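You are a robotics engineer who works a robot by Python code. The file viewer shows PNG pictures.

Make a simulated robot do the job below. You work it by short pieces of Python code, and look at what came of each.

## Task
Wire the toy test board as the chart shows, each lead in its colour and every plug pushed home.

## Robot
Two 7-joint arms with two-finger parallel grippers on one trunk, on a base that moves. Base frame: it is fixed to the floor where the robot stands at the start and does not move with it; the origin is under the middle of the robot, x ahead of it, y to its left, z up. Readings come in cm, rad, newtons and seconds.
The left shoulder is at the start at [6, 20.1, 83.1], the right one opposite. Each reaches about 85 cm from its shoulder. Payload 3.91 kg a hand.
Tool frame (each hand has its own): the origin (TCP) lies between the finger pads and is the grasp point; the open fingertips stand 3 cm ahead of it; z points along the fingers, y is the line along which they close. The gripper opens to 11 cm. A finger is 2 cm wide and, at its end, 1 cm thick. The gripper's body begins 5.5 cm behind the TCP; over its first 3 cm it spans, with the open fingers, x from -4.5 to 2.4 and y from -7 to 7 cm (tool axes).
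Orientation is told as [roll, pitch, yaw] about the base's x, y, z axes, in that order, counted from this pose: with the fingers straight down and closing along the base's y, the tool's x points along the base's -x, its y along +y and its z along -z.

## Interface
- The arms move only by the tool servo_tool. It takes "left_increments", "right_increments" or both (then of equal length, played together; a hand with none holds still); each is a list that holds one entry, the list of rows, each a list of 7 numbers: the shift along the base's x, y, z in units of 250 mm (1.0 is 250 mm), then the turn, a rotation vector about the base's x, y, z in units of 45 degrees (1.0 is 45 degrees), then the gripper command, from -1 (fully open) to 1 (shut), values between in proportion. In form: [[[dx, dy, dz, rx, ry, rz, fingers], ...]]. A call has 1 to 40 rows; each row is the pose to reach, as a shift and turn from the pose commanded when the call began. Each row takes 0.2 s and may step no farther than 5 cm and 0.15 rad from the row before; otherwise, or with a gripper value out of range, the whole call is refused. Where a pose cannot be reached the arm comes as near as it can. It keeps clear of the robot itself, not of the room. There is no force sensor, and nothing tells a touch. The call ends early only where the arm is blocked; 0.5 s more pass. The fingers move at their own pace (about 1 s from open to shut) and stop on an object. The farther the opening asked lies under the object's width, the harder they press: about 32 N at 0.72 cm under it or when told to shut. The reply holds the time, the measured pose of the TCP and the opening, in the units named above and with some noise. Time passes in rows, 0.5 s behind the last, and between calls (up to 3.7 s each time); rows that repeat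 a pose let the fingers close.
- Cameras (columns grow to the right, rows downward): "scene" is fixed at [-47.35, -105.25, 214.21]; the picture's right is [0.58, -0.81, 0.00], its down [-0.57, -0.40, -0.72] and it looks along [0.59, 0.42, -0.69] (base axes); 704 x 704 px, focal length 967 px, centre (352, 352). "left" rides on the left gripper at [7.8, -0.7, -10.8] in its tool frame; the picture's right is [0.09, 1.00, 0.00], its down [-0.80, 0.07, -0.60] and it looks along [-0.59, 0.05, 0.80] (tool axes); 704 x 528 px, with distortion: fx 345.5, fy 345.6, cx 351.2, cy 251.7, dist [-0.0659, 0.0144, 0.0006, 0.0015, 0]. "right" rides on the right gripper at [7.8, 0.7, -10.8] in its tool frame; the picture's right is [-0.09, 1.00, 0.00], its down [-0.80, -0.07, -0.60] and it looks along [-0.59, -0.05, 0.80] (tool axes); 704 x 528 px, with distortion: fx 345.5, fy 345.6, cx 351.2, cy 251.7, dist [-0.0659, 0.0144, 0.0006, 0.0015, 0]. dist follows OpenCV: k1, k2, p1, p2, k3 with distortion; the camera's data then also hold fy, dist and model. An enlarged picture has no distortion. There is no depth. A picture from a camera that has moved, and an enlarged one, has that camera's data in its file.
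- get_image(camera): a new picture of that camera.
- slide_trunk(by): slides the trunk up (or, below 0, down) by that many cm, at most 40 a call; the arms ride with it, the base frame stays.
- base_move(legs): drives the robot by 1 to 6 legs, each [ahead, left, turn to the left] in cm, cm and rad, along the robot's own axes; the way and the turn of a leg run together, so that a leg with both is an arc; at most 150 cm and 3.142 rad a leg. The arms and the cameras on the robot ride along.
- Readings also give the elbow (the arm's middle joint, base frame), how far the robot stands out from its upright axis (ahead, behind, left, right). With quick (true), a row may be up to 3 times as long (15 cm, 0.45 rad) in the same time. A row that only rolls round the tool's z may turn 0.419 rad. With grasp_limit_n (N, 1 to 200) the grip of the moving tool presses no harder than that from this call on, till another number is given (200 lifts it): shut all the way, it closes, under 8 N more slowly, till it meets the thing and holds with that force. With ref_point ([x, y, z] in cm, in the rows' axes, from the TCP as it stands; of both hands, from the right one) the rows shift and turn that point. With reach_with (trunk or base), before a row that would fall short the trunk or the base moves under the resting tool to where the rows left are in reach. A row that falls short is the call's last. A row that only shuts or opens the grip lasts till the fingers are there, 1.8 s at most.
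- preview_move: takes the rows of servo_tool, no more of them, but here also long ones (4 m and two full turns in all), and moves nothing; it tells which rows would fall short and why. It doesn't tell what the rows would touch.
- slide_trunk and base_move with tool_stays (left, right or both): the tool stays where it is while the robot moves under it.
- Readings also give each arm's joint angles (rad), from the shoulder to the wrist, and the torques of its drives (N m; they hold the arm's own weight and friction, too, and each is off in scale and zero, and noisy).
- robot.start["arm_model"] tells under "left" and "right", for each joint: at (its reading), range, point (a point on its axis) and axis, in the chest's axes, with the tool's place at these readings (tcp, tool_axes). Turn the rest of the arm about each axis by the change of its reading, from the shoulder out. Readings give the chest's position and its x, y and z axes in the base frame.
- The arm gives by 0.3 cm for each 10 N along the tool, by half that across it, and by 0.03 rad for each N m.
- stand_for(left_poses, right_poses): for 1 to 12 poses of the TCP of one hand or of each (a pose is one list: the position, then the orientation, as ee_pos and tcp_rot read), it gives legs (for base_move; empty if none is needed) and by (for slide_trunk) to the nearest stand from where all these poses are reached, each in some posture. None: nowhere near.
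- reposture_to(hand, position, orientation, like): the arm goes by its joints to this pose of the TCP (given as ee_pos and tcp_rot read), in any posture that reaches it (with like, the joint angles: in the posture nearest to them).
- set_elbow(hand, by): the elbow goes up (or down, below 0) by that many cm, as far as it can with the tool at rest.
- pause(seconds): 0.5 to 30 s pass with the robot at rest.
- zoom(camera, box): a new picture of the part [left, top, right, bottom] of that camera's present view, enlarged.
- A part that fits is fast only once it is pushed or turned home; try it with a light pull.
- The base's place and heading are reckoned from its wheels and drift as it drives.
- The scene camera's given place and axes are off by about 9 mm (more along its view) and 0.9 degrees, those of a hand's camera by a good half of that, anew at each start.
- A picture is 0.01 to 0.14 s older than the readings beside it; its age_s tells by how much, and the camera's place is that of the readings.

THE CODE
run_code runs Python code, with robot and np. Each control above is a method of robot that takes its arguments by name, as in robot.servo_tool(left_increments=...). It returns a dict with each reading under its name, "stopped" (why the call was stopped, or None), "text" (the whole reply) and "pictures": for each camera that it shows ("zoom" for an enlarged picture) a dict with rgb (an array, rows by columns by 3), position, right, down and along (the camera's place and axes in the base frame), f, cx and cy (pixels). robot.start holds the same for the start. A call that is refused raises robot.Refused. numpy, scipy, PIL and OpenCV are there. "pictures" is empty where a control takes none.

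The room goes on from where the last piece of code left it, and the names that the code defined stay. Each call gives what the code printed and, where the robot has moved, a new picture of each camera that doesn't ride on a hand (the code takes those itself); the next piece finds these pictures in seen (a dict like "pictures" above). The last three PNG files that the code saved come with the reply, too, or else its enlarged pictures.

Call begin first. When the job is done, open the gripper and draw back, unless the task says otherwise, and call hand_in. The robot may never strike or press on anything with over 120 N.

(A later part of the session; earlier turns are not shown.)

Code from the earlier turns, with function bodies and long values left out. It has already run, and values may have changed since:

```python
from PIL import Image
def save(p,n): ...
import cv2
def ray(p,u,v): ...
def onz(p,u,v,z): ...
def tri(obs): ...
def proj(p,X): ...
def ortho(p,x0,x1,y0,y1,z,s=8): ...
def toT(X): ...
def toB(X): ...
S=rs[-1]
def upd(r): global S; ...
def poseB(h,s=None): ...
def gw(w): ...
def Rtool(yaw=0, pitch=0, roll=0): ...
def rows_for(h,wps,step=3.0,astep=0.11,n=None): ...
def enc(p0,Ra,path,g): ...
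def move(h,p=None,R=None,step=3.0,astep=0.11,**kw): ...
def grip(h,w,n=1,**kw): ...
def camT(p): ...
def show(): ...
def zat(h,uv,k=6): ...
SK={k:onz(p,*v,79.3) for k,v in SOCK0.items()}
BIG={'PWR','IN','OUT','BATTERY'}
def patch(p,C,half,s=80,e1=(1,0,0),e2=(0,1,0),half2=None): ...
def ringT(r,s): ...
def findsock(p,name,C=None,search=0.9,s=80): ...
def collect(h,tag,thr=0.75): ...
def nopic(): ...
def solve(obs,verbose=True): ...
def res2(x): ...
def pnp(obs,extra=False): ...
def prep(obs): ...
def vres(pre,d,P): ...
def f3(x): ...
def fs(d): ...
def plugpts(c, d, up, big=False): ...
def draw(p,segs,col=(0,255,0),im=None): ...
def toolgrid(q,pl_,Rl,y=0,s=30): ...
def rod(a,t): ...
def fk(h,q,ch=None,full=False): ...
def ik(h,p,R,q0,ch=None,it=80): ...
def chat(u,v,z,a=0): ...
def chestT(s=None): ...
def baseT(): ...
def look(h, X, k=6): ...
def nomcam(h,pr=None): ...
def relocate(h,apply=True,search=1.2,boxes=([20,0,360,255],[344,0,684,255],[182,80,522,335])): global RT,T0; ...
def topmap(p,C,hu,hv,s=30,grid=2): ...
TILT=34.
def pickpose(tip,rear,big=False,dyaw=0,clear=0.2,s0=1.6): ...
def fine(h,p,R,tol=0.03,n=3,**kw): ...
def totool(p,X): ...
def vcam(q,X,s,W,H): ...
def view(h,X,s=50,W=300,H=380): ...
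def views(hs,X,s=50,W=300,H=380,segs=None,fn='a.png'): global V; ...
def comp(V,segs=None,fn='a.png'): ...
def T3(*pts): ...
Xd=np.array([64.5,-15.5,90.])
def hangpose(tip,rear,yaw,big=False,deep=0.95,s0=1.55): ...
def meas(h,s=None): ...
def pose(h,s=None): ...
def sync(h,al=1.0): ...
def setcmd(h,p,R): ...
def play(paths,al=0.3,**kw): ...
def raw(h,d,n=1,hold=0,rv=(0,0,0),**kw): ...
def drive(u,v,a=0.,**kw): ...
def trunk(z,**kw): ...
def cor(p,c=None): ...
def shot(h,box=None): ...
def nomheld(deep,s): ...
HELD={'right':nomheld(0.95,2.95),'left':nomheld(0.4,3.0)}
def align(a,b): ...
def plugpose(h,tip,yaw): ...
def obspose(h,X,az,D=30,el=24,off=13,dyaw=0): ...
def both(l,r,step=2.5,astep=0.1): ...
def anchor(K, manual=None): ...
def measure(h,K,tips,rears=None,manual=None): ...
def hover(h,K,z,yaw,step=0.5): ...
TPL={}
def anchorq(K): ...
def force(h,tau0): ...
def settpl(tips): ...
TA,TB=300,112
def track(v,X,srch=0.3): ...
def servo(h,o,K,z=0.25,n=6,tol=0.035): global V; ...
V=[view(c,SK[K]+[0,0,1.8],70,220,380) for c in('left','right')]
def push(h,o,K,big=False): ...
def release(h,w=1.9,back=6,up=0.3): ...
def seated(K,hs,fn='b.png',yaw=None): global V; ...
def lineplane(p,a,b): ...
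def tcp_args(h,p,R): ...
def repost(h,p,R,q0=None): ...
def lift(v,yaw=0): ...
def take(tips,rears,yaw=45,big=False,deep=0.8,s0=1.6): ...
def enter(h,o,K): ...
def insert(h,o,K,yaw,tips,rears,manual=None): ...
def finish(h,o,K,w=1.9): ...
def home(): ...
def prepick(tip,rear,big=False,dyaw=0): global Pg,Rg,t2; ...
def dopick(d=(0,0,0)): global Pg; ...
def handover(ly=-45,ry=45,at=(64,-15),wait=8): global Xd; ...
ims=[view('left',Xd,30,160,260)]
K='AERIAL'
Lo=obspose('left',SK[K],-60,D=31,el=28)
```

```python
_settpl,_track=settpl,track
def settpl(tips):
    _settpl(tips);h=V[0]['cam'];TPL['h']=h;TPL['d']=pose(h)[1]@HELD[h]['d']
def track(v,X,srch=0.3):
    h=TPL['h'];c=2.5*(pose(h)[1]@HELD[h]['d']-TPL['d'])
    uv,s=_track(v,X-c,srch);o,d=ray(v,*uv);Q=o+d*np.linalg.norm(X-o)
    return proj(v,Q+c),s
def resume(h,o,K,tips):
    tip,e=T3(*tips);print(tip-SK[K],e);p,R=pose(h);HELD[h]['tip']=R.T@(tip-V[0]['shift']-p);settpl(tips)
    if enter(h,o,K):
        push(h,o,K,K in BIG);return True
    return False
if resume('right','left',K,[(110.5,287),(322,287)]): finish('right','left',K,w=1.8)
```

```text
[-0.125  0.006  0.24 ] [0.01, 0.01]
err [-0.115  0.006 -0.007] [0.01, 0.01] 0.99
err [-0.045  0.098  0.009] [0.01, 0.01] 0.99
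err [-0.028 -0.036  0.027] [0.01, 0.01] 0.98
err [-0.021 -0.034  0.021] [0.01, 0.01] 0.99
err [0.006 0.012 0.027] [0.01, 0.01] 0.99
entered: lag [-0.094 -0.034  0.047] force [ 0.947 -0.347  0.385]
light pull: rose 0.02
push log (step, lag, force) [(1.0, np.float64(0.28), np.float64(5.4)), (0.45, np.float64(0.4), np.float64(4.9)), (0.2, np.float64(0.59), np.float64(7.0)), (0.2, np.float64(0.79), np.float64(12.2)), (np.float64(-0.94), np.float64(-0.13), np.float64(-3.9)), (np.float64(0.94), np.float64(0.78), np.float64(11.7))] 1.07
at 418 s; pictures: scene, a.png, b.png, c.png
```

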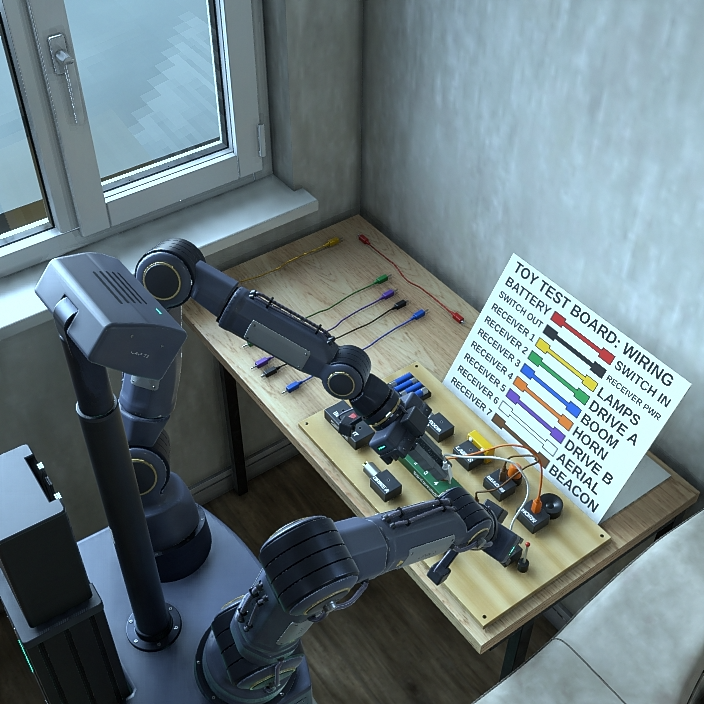

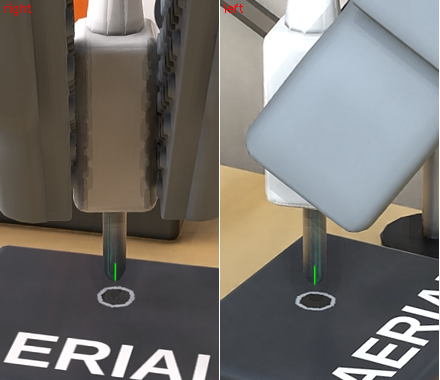

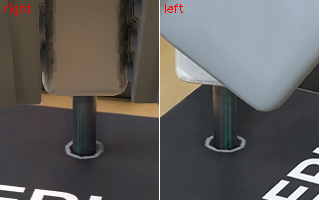

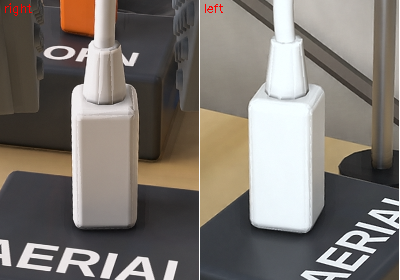

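```python
K='R6'
Ro=obspose('right',SK[K],45,D=31,el=26)
p,R=pose('right');move('right',p+[-3,-3,2],R);grip('right',4.5)
move('right',*Ro)
move('left',*plugpose('left',SK[K]+[-3,1,5],-35),step=1.5)
move('left',*plugpose('left',SK[K]+[-1,0.7,2.5],-35),step=1)
move('left',*plugpose('left',SK[K]+[0,0.15,1.2],-35),step=0.6);upd(robot.pause(seconds=1));show()
views(['left','right'],SK[K]+[0,0,3],55,260,440);
```

```text
left [ 64.244 -39.055  85.658] z [ 0.457 -0.321 -0.829] x [-0.68   0.476 -0.559] open 1.1 q [-0.841, 0.679, -0.201, 1.646, -0.365, 0.475, 0.309] elb [ 35.016 -13.328 118.34 ]
right [ 55.797 -51.126  92.686] z [ 0.551  0.549 -0.629] x [-0.444 -0.445 -0.778] open 4.49 q [0.061, -0.131, -0.222, 2.103, 0.653, 0.761, -1.576] elb [ 16.242 -59.205 119.8  ]
base [ 14.895 -27.483  -0.002] chest z 88.14 t 426.3
at 426 s; pictures: scene, a.png
```

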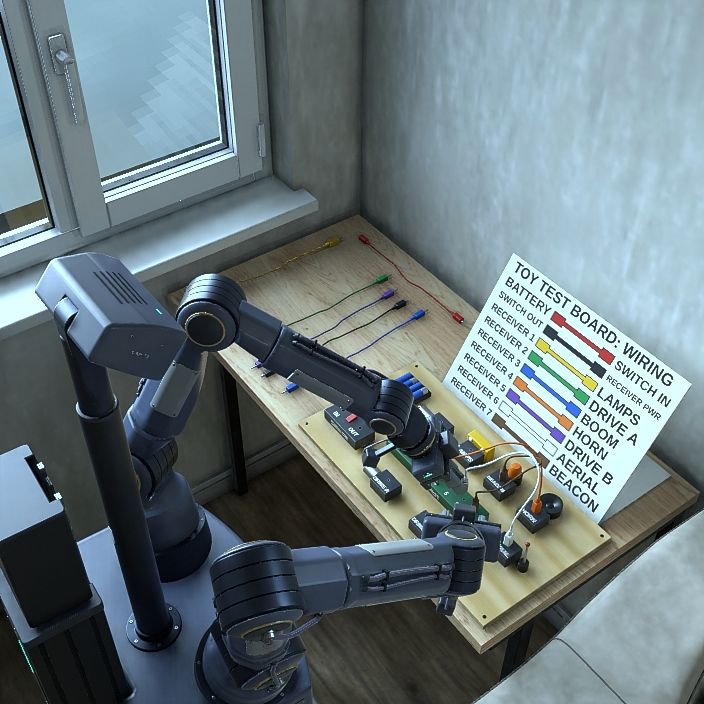

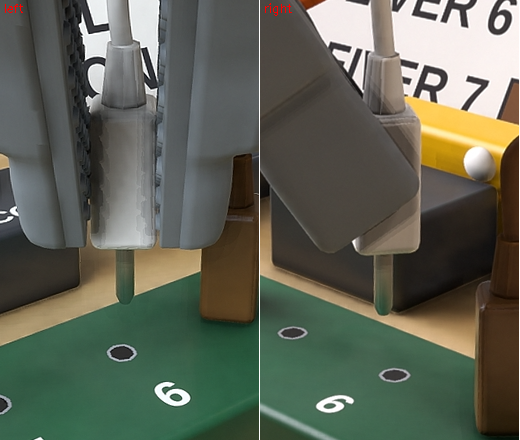

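```python
if insert('left','right',K,-35,[(125,302),(383.5,314)],[(122,45),(384,55)]): finish('left','right',K,w=1.75)
```

```text
left socket px [121.3 352.4] 0.92 shift [-0.132 -0.117 -0.066]
right socket px [134.  374.7] 0.92 shift [-0.019  0.088  0.099]
tip-socket [-0.222  0.058  1.299] [0.0, 0.0]
axis [-0.008 -0.004 -1.   ] 4.92032328432158 [0.0, 0.0]
{'tip': array([ 1.082, -0.17 ,  5.04 ]), 'd': array([ 0.562, -0.007,  0.827]), 'sh': array([-0.132, -0.117, -0.066])}
err [ 0.002 -0.123 -0.027] [0.04, 0.04] 0.93
err [-0.028 -0.055 -0.101] [0.04, 0.04] 0.92
err [-0.017 -0.002 -0.012] [0.04, 0.04] 0.93
entered: lag [-0.044  0.005 -0.012] force [-1.021  1.415  2.763]
light pull: rose 0.02
push log (step, lag, force) [(1.0, np.float64(0.42), np.float64(5.5)), (0.45, np.float64(0.39), np.float64(4.9)), (0.2, np.float64(0.59), np.float64(10.3)), (np.float64(-0.74), np.float64(-0.13), np.float64(-3.4)), (np.float64(0.74), np.float64(0.59), np.float64(5.9))] 1.1
at 438 s; pictures: scene, a.png, b.png, c.png
```

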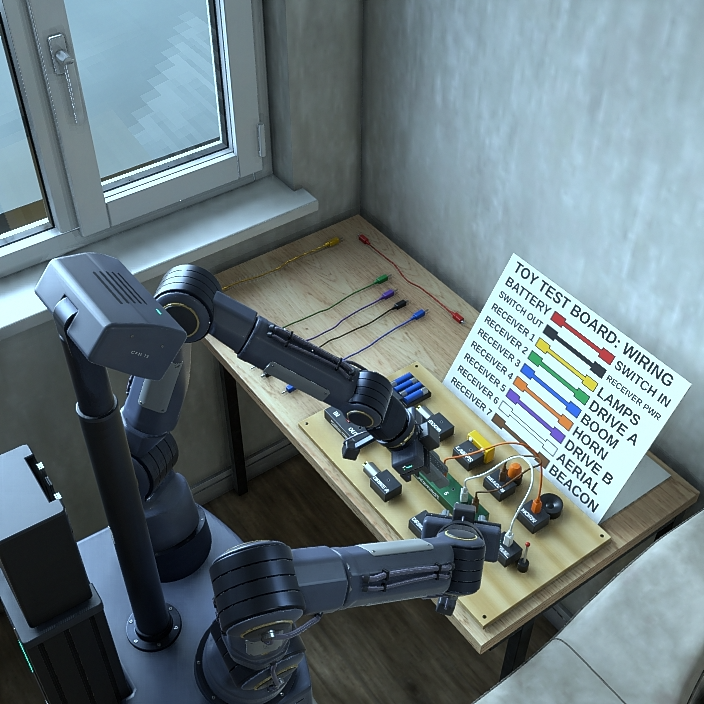

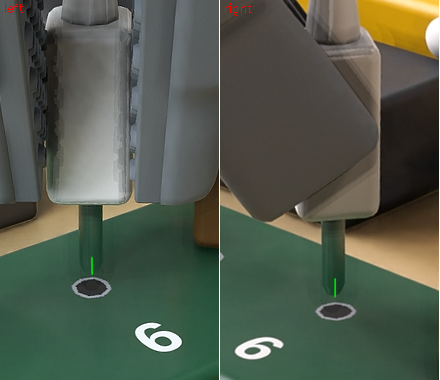

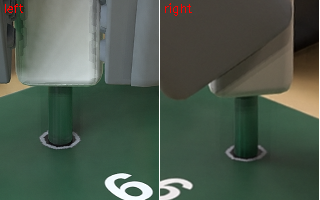

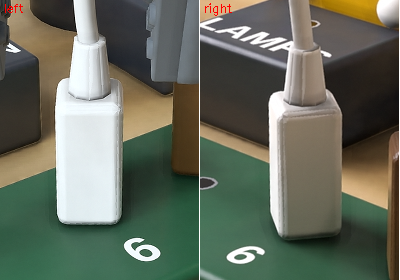

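```python
home();drive(17.5,-6);show()
move('right',[62,-28,106],Rtool(0,0));upd(robot.pause(seconds=0.5));relocate('right')
grip('left',3.8)
Pg,Rg=pickpose([53.75,36.05],[58.75,36.1],dyaw=-34,clear=0.15,s0=1.4);Pg=Pg+[0,-0.2,0];print(Pg,ik('left',Pg,Rg,S['left_joint angles']))
for c in[(2.4,5.5,-5.6),(2.4,5.5,-7.7),(2.4,5.5,-11),(-2.4,5.5,-5.6),(1,3.4,-5),(8.7,2,-11)]: print(c,Pg+Rg@np.array(c))
move('left',Pg+[0,-8,10],Rg);move('left',Pg+[0,-4,2.5],Rg,step=1.5);move('left',Pg+[0,0,1.6],Rg,step=1);show()
t2=look('left',[56,36,76.5],3.5)
Image.fromarray(topmap(t2,[56,35.5,76.5],4,4,40,1)).save('a.png')
```

```text
left [ 60.469  13.801 108.099] z [ 0.     0.001 -1.   ] x [-1.     0.006  0.   ] open 1.75 q [-0.592, 0.232, -0.408, 1.545, -0.253, 1.456, 0.223] elb [ 29.93   20.979 132.39 ]
right [ 60.299 -28.206 108.186] z [-0.     0.005 -1.   ] x [-1.    -0.001  0.   ] open 4.49 q [0.031, 0.213, 0.316, 1.548, -0.398, 1.496, 0.328] elb [ 30.593 -38.009 130.89 ]
base [17.915 -6.667  0.004] chest z 99.96 t 446.7
reloc right 20 [-0.161 -0.297 -0.002 -0.   ] 0.003
[58.159 34.816 78.557] (array([-0.03 ,  1.112, -0.553,  1.352, -0.53 ,  1.424, -0.554]), 0.0, array([ 54.297,  17.922, 114.334]))
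(2.4, 5.5, -5.6) [63.943 37.588 83.678]
(2.4, 5.5, -7.7) [65.396 36.629 84.852]
(2.4, 5.5, -11) [67.68  35.122 86.697]
(-2.4, 5.5, -5.6) [66.183 36.109 79.698]
(1, 3.4, -5) [63.025 35.678 82.182]
(8.7, 2, -11) [62.811 34.141 91.92 ]
left [58.201 34.783 80.152] z [-0.692  0.457 -0.559] x [-0.466  0.308  0.829] open 3.76 q [-0.009, 1.047, -0.475, 1.379, -0.597, 1.47, -0.518] elb [ 52.691  19.203 116.17 ]
right [ 62.19  -27.732 106.016] z [ 0.  0. -1.] x [-1. -0. -0.] open 4.49 q [0.033, 0.269, 0.305, 1.545, -0.422, 1.445, 0.337] elb [ 32.41  -37.964 130.58 ]
base [18.077 -6.386  0.004] chest z 100.05 t 454.4
at 454 s; pictures: scene, a.png
```

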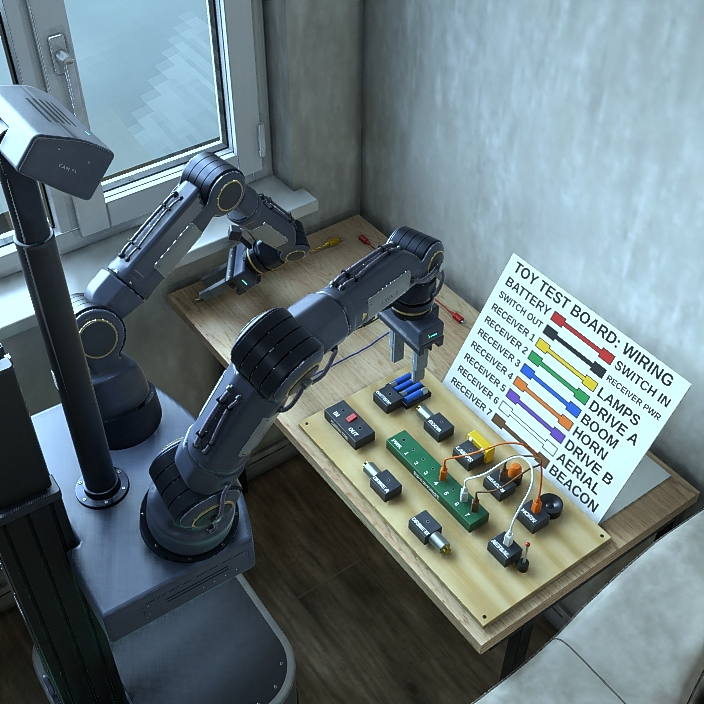

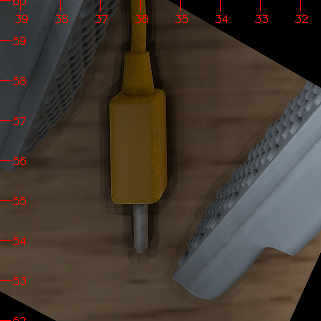

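```python
move('left',Pg+[0,0,0.4],Rg,step=0.6);print(raw('left',[0,0,-0.4],n=3))
print(grip('left',2.4));raw('left',[-0.3,-1.0,0],n=4)
print(grip('left',0,grasp_limit_n=8));upd(robot.pause(seconds=1));print(S['left_opening'])
p,R=pose('left');im=look('left',p+R@np.array([0,0,3]),5);a=im['rgb'][::2,::2]
raw('left',[0,-2,0.4],n=4)
C=pose('left')[0]+Rg@np.array([-1,0,3.])+[0,-5,0];Rn=Rtool(-5,-(90-TILT));move('left',C-Rn@np.array([-1,0,3.]),Rn,step=0.8,astep=0.06);print(S['left_opening'])
p,R=pose('left');im=look('left',p+R@np.array([0,0,3]),5);Image.fromarray(np.hstack([a,im['rgb'][::2,::2]])).save('a.png')
```

```text
[-0.068  0.028 -0.109]
2.38
1.12
1.12
1.12
at 464 s; pictures: scene, a.png
```

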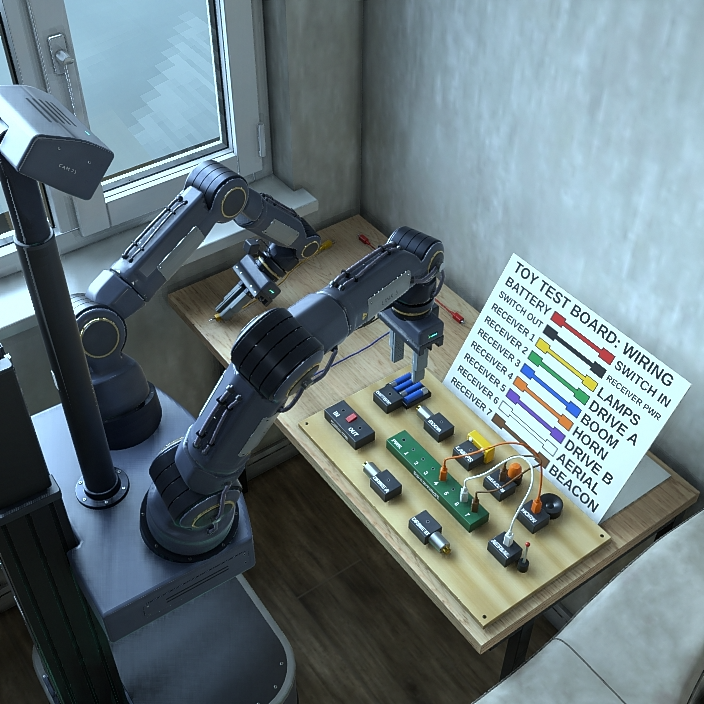

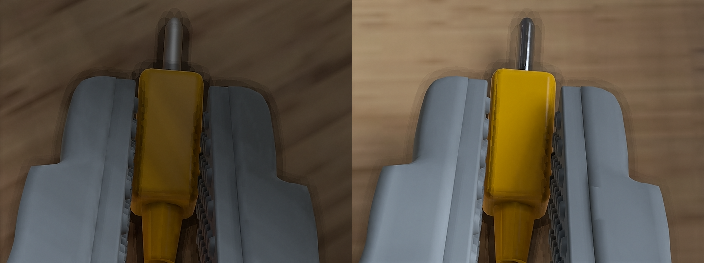

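```python
print(grip('left',0,grasp_limit_n=200,n=3))
p,R=pose('left');move('left',p+[0,0,2],R,step=1)
lift(28.5)
move('left',[63,13,120],Rtool(0,10),step=1.0)
drive(15.4,-24);upd(robot.pause(seconds=1))
move('right',[60,-34,104],Rtool(0,0));upd(robot.pause(seconds=0.5));relocate('right')
X=SK['LAMPS']+[1.5,0,0.5]
va=view('right',X,45,330,300)
move('right',[62,-28,100],Rtool(-50,35));vb=view('right',X,45,330,300);V=[va,vb];anchorq('LAMPS');comp(V,fn='c.png');VL=V
move('right',[58,-34,104],Rtool(0,10))
handover(wait=1)
```

```text
1.08
reloc right 18 [0.143 0.108 0.129 0.   ] 0.002
at 500 s; pictures: scene, c.png, a.png
```

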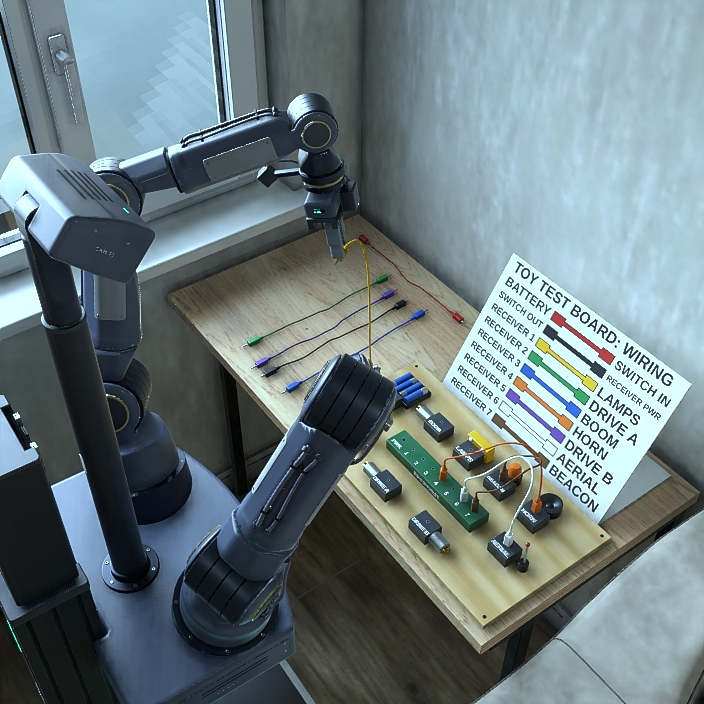

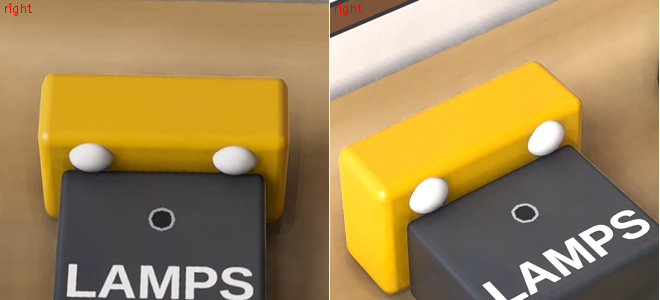

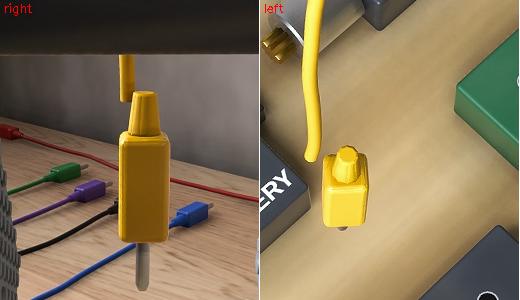

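```python
V=VL
print('bulb L',T3((91,157),(429,195))[0]-SK['LAMPS'],'bar front top L',T3((42,136),(386,200))[0]-SK['LAMPS'],'back top L',T3((46,76),(341,152))[0]-SK['LAMPS'])
views(['right','left'],Xd,36,260,300);
```

```text
bulb L [1.312 1.628 0.374] bar front top L [1.429 2.69  0.809] back top L [3.133 2.756 0.855]
at 504 s; pictures: a.png
```

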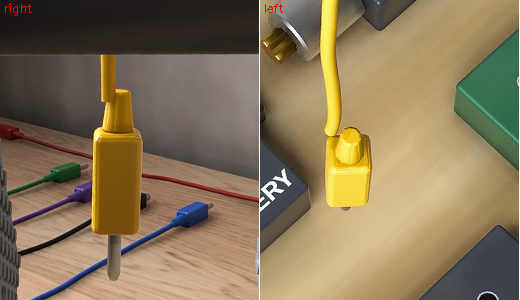

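```python
def settle(maxn=12):
    prev=None
    for i in range(maxn):
        upd(robot.pause(seconds=2.3));a=view('left',Xd,20,130,150)['rgb'].astype(float)
        a=cv2.GaussianBlur(a,(0,0),1.5)
        if prev is not None:
            d=(np.abs(a-prev).max(2)>30).sum()
            if d<15: print('settled after',i);break
        prev=a
    views(['right','left'],Xd,36,260,300)
settle()
```

```text
settled after 1
at 511 s; pictures: scene, a.png
```

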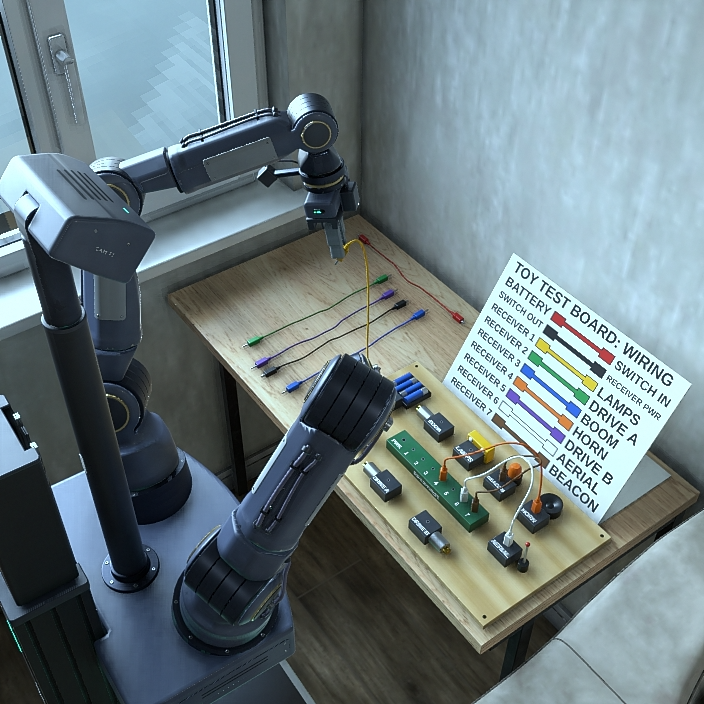

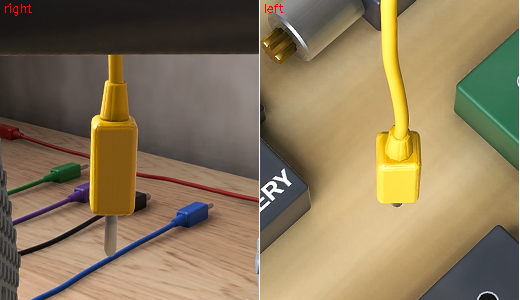

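```python
take([(110,256),(397,207)],[(116,84),(401,134)],s0=1.7)
HELD['left']=nomheld(0.45,3.2);HELD['left']['tip'][1]=-0.15
K='LAMPS'
Ro=obspose('right',SK[K],30,D=35,el=28);print(Ro[0])
both(([62,-12,104],Rtool(-50,34)),([57,-30,97],Rtool(35,45)))
trunk(88,tool_stays='both')
both(plugpose('left',SK[K]+[-2,6,10],-55),Ro,step=2)
move('left',*plugpose('left',SK[K]+[-1,2,3.5],-55),step=1.5)
move('left',*plugpose('left',SK[K]+[0,0,1.3],-55),step=0.7);upd(robot.pause(seconds=1));show()
views(['left','right'],SK[K]+[0,0,3],55,260,440);
```

```text
hanging [ 63.436 -14.758  87.428] [0.01, 0.01] [0.03, 0.03] 5.01 [-0.02   0.042 -0.999]
opening 1.1
[ 58.898 -41.728  95.029]
left [ 72.986 -30.717  85.938] z [ 0.32  -0.459 -0.829] x [-0.474  0.68  -0.559] open 1.07 q [-0.445, 0.773, 0.003, 1.339, -0.014, 0.668, -0.564] elb [ 42.049  -5.052 114.5  ]
right [ 58.939 -41.752  94.945] z [ 0.655  0.377 -0.655] x [-0.567 -0.328 -0.755] open 1.09 q [0.051, -0.113, 0.112, 2.101, 0.246, 0.436, -0.785] elb [ 16.369 -55.082 119.83 ]
base [ 15.13  -23.212  -0.005] chest z 88.11 t 527.8
at 528 s; pictures: scene, a.png
```

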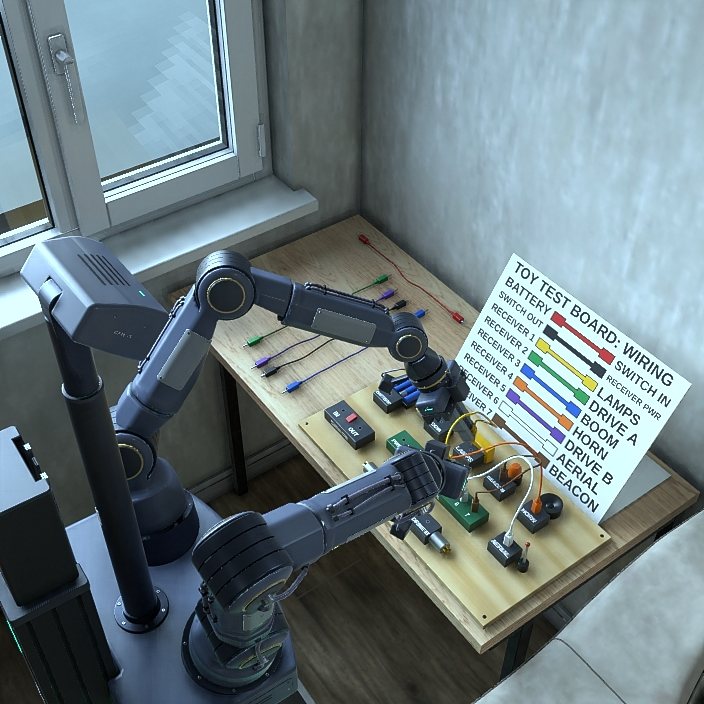

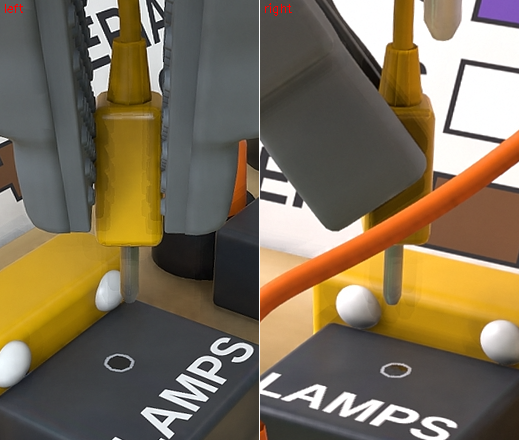

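```python
move('right',*obspose('right',SK[K],28,D=35,el=18),step=1.5);upd(robot.pause(seconds=1))
views(['left','right'],SK[K]+[0,0,3],55,260,440);
```

```text
at 530 s; pictures: scene, a.png
```

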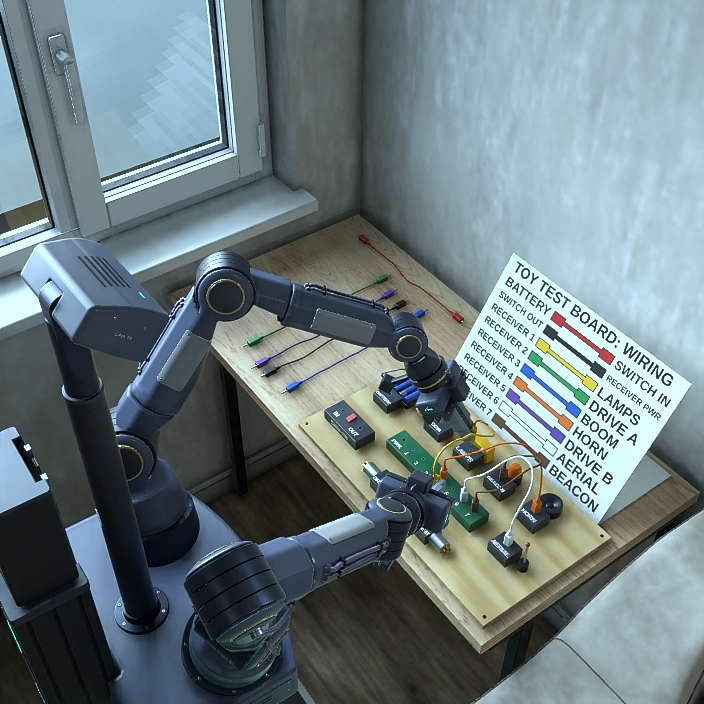

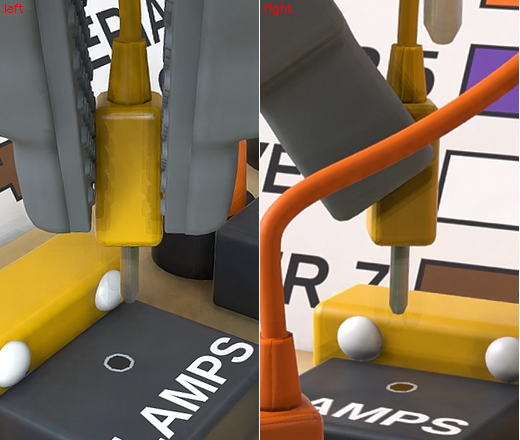

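```python
TA=230
def track(v,X,srch=0.3):
    h=TPL['h'];c=((TA+TB)/180+0.2)*(pose(h)[1]@HELD[h]['d']-TPL['d'])
    uv,s=_track(v,X-c,srch);o,d=ray(v,*uv);Q=o+d*np.linalg.norm(X-o)
    return proj(v,Q+c),s
if insert('left','right',K,-55,[(129.5,302),(398.5,313)],[(128,43),(407,47)]): finish('left','right',K,w=1.75)
```

```text
left socket px [118.6 362.1] 0.86 shift [-0.132 -0.201  0.109]
right socket px [141.3 386.8] 0.84 shift [-0.05   0.211  0.162]
tip-socket [-0.227 -0.052  1.474] [0.01, 0.01]
axis [-0.023  0.024 -0.999] 4.9077012214722435 [0.02, 0.02]
{'tip': array([ 1.286, -0.168,  5.241]), 'd': array([ 0.586, -0.005,  0.81 ]), 'sh': array([-0.132, -0.201,  0.109])}
err [-0.005 -0.017  0.014] [0.0, 0.0] 0.93
entered: lag [-0.027  0.075 -0.046] force [ 0.952 -0.092  1.781]
light pull: rose 0.02
push log (step, lag, force) [(1.0, np.float64(0.55), np.float64(6.2)), (0.45, np.float64(0.41), np.float64(7.2)), (0.2, np.float64(0.6), np.float64(8.9)), (np.float64(-0.75), np.float64(-0.13), np.float64(-2.2)), (np.float64(0.75), np.float64(0.6), np.float64(8.7))] 1.07
at 541 s; pictures: scene, a.png, b.png, c.png
```

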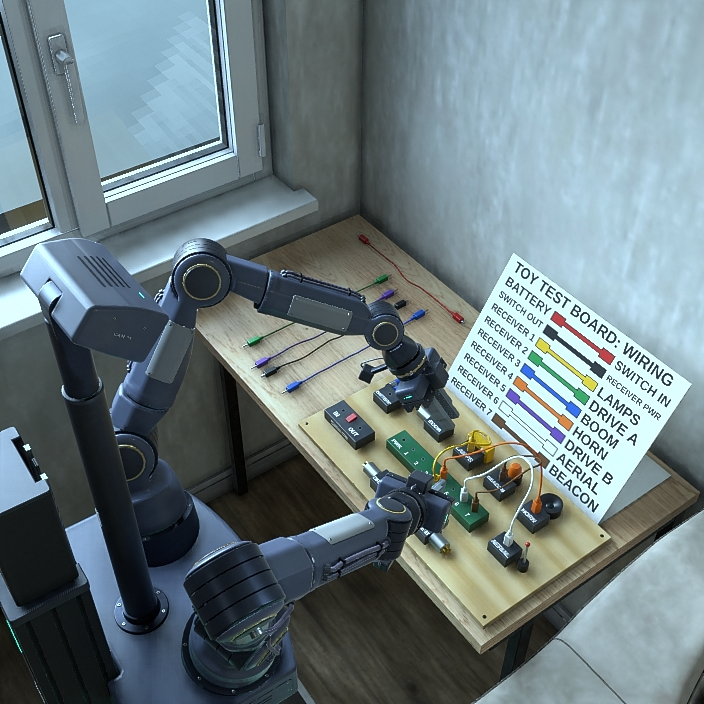

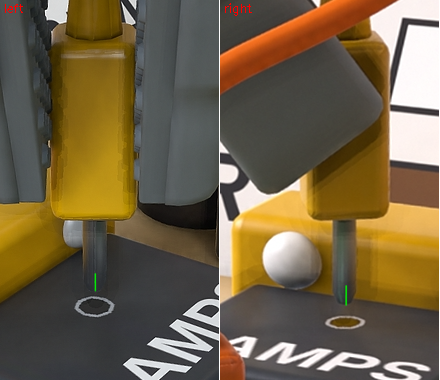

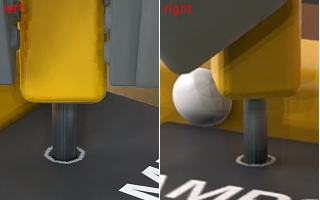

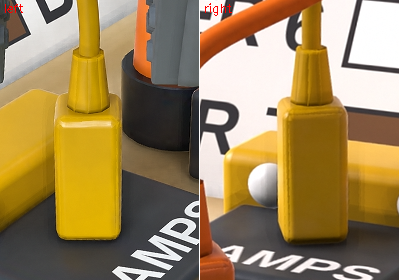

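```python
K='R1';TA=300
Lo=obspose('left',SK[K],-75,D=31,el=26);print(Lo[0])
p,R=pose('left');move('left',p+[-2,7,3],R);grip('left',4.5);move('left',*Lo)
move('right',*plugpose('right',SK[K]+[-5,-6,8],10),step=1.5)
move('right',*plugpose('right',SK[K]+[-1.5,0,3.5],0),step=1.5)
move('right',*plugpose('right',SK[K]+[0,0,1.2],0),step=0.7);upd(robot.pause(seconds=1));show()
views(['right','left'],SK[K]+[0,0,3],55,260,440);
```

```text
[ 62.183 -12.131  92.829]
left [ 62.171 -12.103  92.79 ] z [ 0.201 -0.752 -0.628] x [-0.162  0.607 -0.778] open 4.47 q [0.257, 0.269, 0.3, 1.754, 0.534, 0.956, -1.599] elb [ 29.679   9.722 117.81 ]
right [ 63.784 -26.477  85.772] z [ 0.546  0.001 -0.838] x [-0.838 -0.    -0.546] open 1.09 q [0.028, 0.641, 0.848, 1.852, -1.367, 1.079, 1.419] elb [ 40.921 -53.431 113.23 ]
base [ 15.13  -23.212  -0.005] chest z 87.91 t 550.4
at 550 s; pictures: scene, a.png
```

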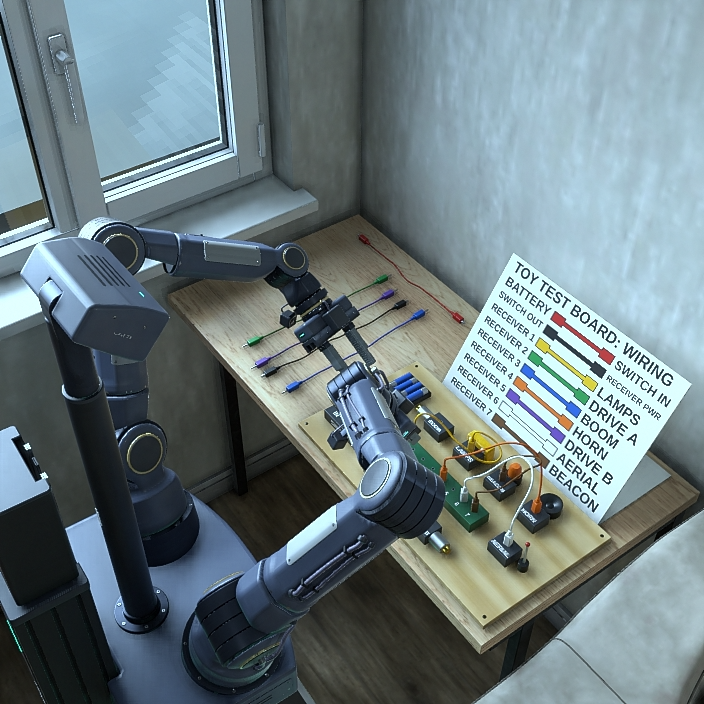

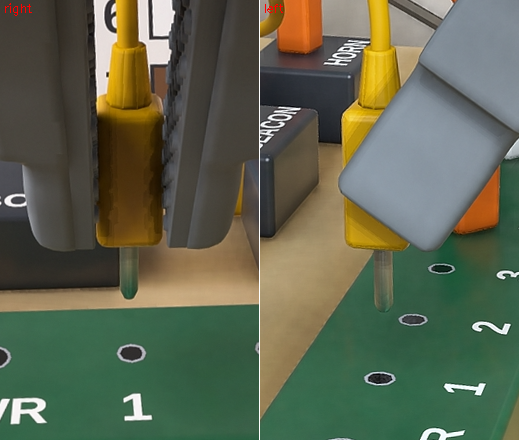

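```python
if insert('right','left',K,0,[(129,298),(384.5,311)],[(127,48),(380,50)]):
    finish('right','left',K,w=1.8);home();save(shot('scene',[370,370,590,590]),'a.png')
```

```text
right socket px [131.  352.7] 0.93 shift [-0.     0.019 -0.001]
left socket px [119.4 378. ] 0.9 shift [-0.174 -0.125  0.151]
tip-socket [-0.119  0.039  1.395] [0.01, 0.01]
axis [-0.012 -0.004 -1.   ] 4.912066859074494 [0.06, 0.06]
{'tip': array([ 1.336, -0.006,  4.94 ]), 'd': array([ 0.556, -0.005,  0.831]), 'sh': array([-0.   ,  0.019, -0.001])}
err [ 0.035 -0.016  0.103] [0.04, 0.04] 0.99
err [0.057 0.073 0.026] [0.04, 0.04] 0.99
err [ 0.078  0.029 -0.054] [0.04, 0.04] 0.99
err [ 0.006 -0.089 -0.024] [0.04, 0.04] 0.99
err [-0.047 -0.041 -0.016] [0.04, 0.04] 0.99
err [ 0.048 -0.012  0.006] [0.04, 0.04] 0.99
entered: lag [-0.116 -0.062  0.186] force [-0.835  0.711  1.635]
light pull: rose 0.01
push log (step, lag, force) [(1.0, np.float64(0.15), np.float64(4.6)), (0.45, np.float64(0.18), np.float64(7.5)), (0.2, np.float64(0.37), np.float64(9.7)), (np.float64(-0.52), np.float64(-0.14), np.float64(1.0)), (np.float64(0.52), np.float64(0.37), np.float64(8.3))] 1.09
ik [-0.055  0.23   0.211  1.528 -0.387  1.489  0.308] 0.0 [ 28.464 -54.709 131.033]
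at 574 s; pictures: scene, b.png, c.png, a.png
```

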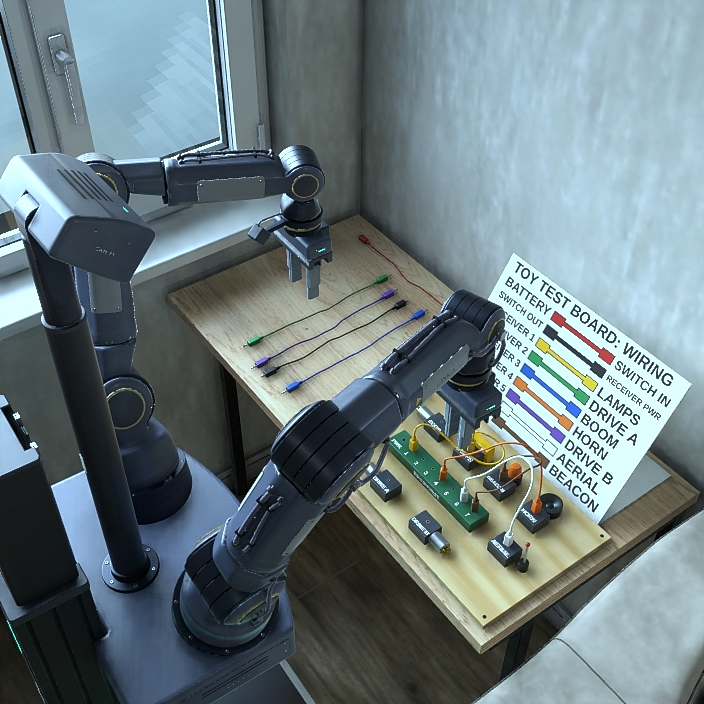

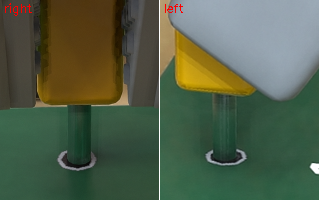

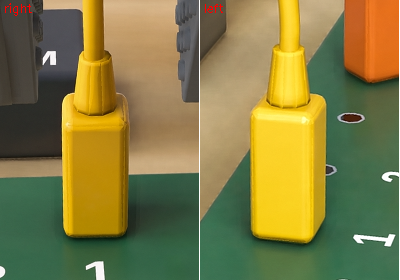

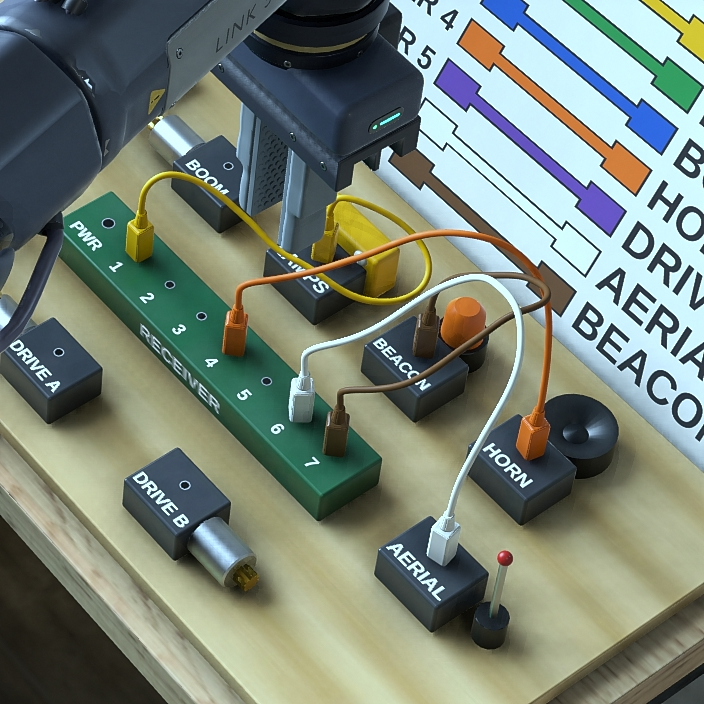

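```python
move('right',[62,-34,104],Rtool(0,0));upd(robot.pause(seconds=0.5))
y1=shot('right',[200,20,560,290]);save(y1,'c.png')
move('right',[54,-42,104],Rtool(0,10))
prepick([54.42,1.5],[59.35,1.87])
```

```text
(array([ 0.191,  1.203,  0.029,  1.03 , -0.31 ,  1.866,  0.163]), 0.0, array([ 51.996,   6.173, 109.32 ]))
at 583 s; pictures: scene, c.png, a.png
```

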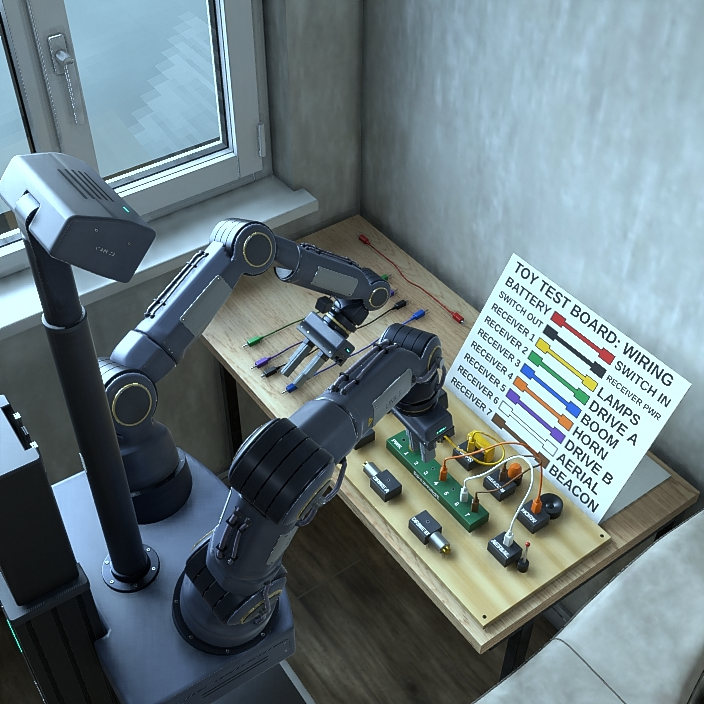

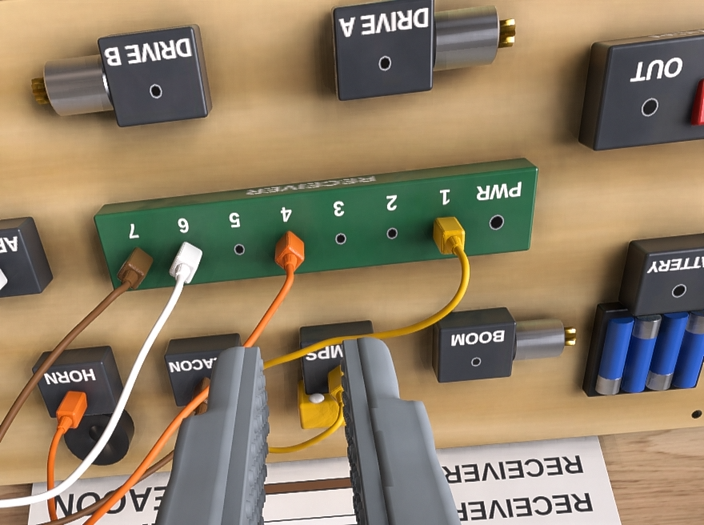

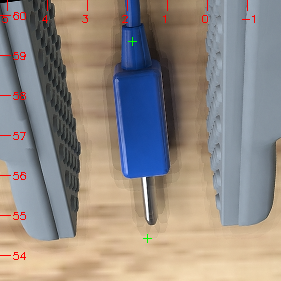

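```python
dopick([0.3,-0.08,0]);lift(1.5);handover(wait=8);settle()
```

```text
[0.212 0.056 0.027] [-0.166  0.642  0.005]
opening 1.05
settled after 1
at 616 s; pictures: scene, b.png, a.png
```

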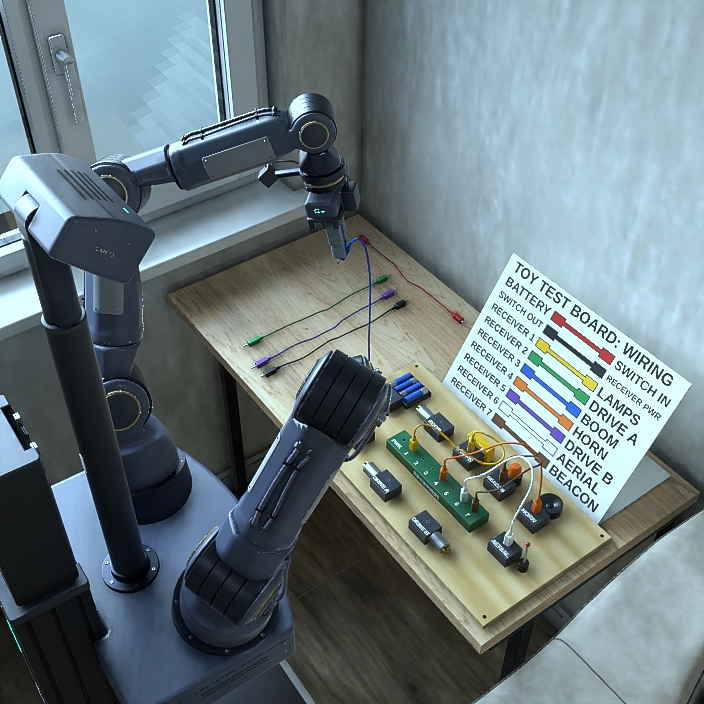

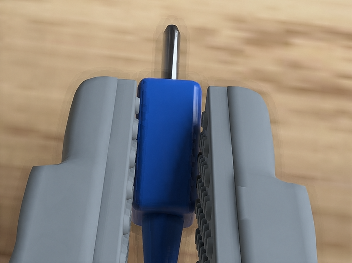

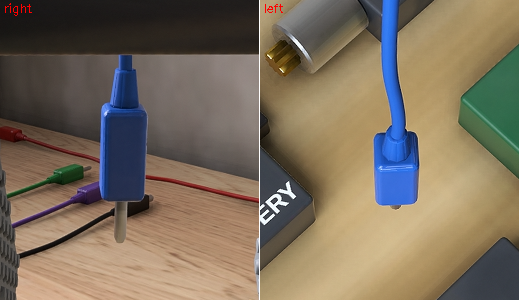

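```python
take([(120,242),(395,209)],[(125,71),(398,134)],s0=1.7)
K='BOOM'
Ro=obspose('right',SK[K],3,D=33,el=27);print(Ro[0])
both(([65,-8,104],Rtool(-65,34)),(Ro[0]+[-1,0,2],Rtool(20,45)))
trunk(87,tool_stays='both')
both(plugpose('left',SK[K]+[-1,7,10],-75),Ro,step=2)
move('left',*plugpose('left',SK[K]+[0,2,3.5],-75),step=1.5)
move('left',*plugpose('left',SK[K]+[0,0,1.3],-75),step=0.7);upd(robot.pause(seconds=1));show()
views(['left','right'],SK[K]+[0,0,3],55,260,440);
```

```text
hanging [ 63.548 -14.748  87.73 ] [0.23, 0.23] [0.15, 0.15] 4.98 [-0.021  0.042 -0.999]
opening 1.08
[ 57.667 -25.395  93.809]
left [ 73.433 -22.116  85.726] z [ 0.144 -0.54  -0.829] x [-0.214  0.801 -0.559] open 1.04 q [0.0, 0.763, 0.436, 1.267, -0.155, 0.951, -0.963] elb [ 44.062   4.786 109.94 ]
right [ 57.749 -25.359  93.764] z [ 0.765  0.04  -0.643] x [-0.642 -0.035 -0.766] open 1.08 q [-1.466, 0.298, -0.733, 2.042, -1.07, 0.634, 1.403] elb [ 21.484 -45.784 120.75 ]
base [ 15.13  -23.212  -0.005] chest z 86.89 t 632.8
at 633 s; pictures: scene, a.png
```

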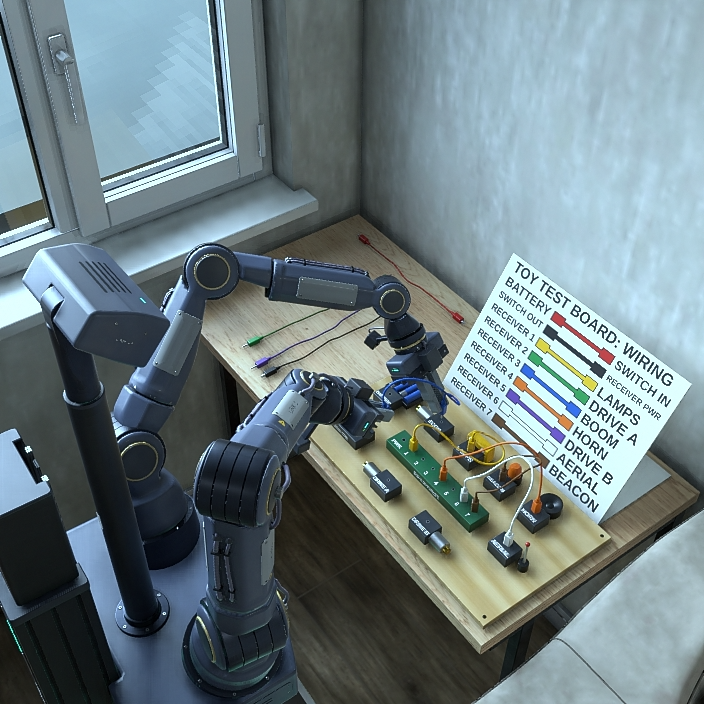

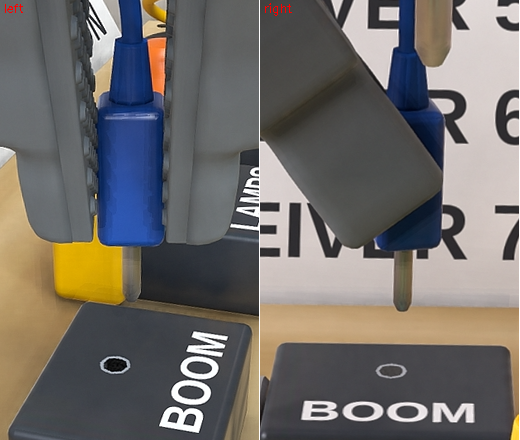

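```python
if insert('left','right',K,-75,[(131,300),(402,310)],[(131,42),(406,52)]):
    finish('left','right',K,w=1.8)
    K='R3'
    Lo=obspose('left',SK[K],-50,D=33,el=27);print(Lo[0])
    p,R=pose('left');move('left',p+[-1,6,4],R);grip('left',4.5)
    both((np.array([62,-10,97.]),Lo[1]),plugpose('right',SK[K]+[-6,-1,7],0),step=2)
    move('left',*Lo)
    move('right',*plugpose('right',SK[K]+[-2.5,0.2,3],0),step=1.5)
    move('right',*plugpose('right',SK[K]+[0,0.2,1.2],0),step=0.6);upd(robot.pause(seconds=1));show()
    views(['right','left'],SK[K]+[0,0,3],55,260,440,fn='d.png');
```

```text
left socket px [114.7 364.4] 0.86 shift [-0.26  -0.182  0.13 ]
right socket px [130.7 370.5] 0.94 shift [0.025 0.014 0.049]
tip-socket [-0.269 -0.224  1.393] [0.01, 0.01]
axis [-0.003  0.012 -1.   ] 4.960940921703119 [0.04, 0.04]
{'tip': array([ 1.06 , -0.161,  5.259]), 'd': array([0.569, 0.001, 0.822]), 'sh': array([-0.26 , -0.182,  0.13 ])}
err [-0.026 -0.041  0.072] [0.03, 0.03] 0.98
err [-0.024 -0.038  0.074] [0.03, 0.03] 0.98
err [-0.025 -0.034  0.079] [0.03, 0.03] 0.98
err [-0.026 -0.032  0.074] [0.03, 0.03] 0.98
err [-0.022 -0.025  0.071] [0.03, 0.03] 0.98
entered: lag [ 0.144  0.073 -0.029] force [-3.682  0.03   2.759]
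light pull: rose 0.01
push log (step, lag, force) [(1.0, np.float64(0.47), np.float64(5.8)), (0.45, np.float64(0.37), np.float64(4.4)), (0.2, np.float64(0.57), np.float64(9.6)), (np.float64(-0.72), np.float64(-0.14), np.float64(-3.1)), (np.float64(0.72), np.float64(0.57), np.float64(8.9))] 1.04
[ 55.555 -19.277  93.992]
left [ 55.515 -19.292  94.012] z [ 0.493 -0.587 -0.642] x [-0.413  0.492 -0.766] open 4.47 q [0.284, -0.016, 0.691, 2.115, 0.283, 0.422, -0.78] elb [ 20.136   7.753 118.96 ]
right [ 63.963 -31.921  85.782] z [ 0.545 -0.    -0.838] x [-0.838 -0.    -0.545] open 1.08 q [-0.986, 0.442, -0.632, 1.908, -0.553, 0.52, 0.784] elb [ 28.483 -42.875 119.66 ]
base [ 15.13  -23.212  -0.005] chest z 86.89 t 654.3
at 654 s; pictures: scene, b.png, c.png, d.png
```

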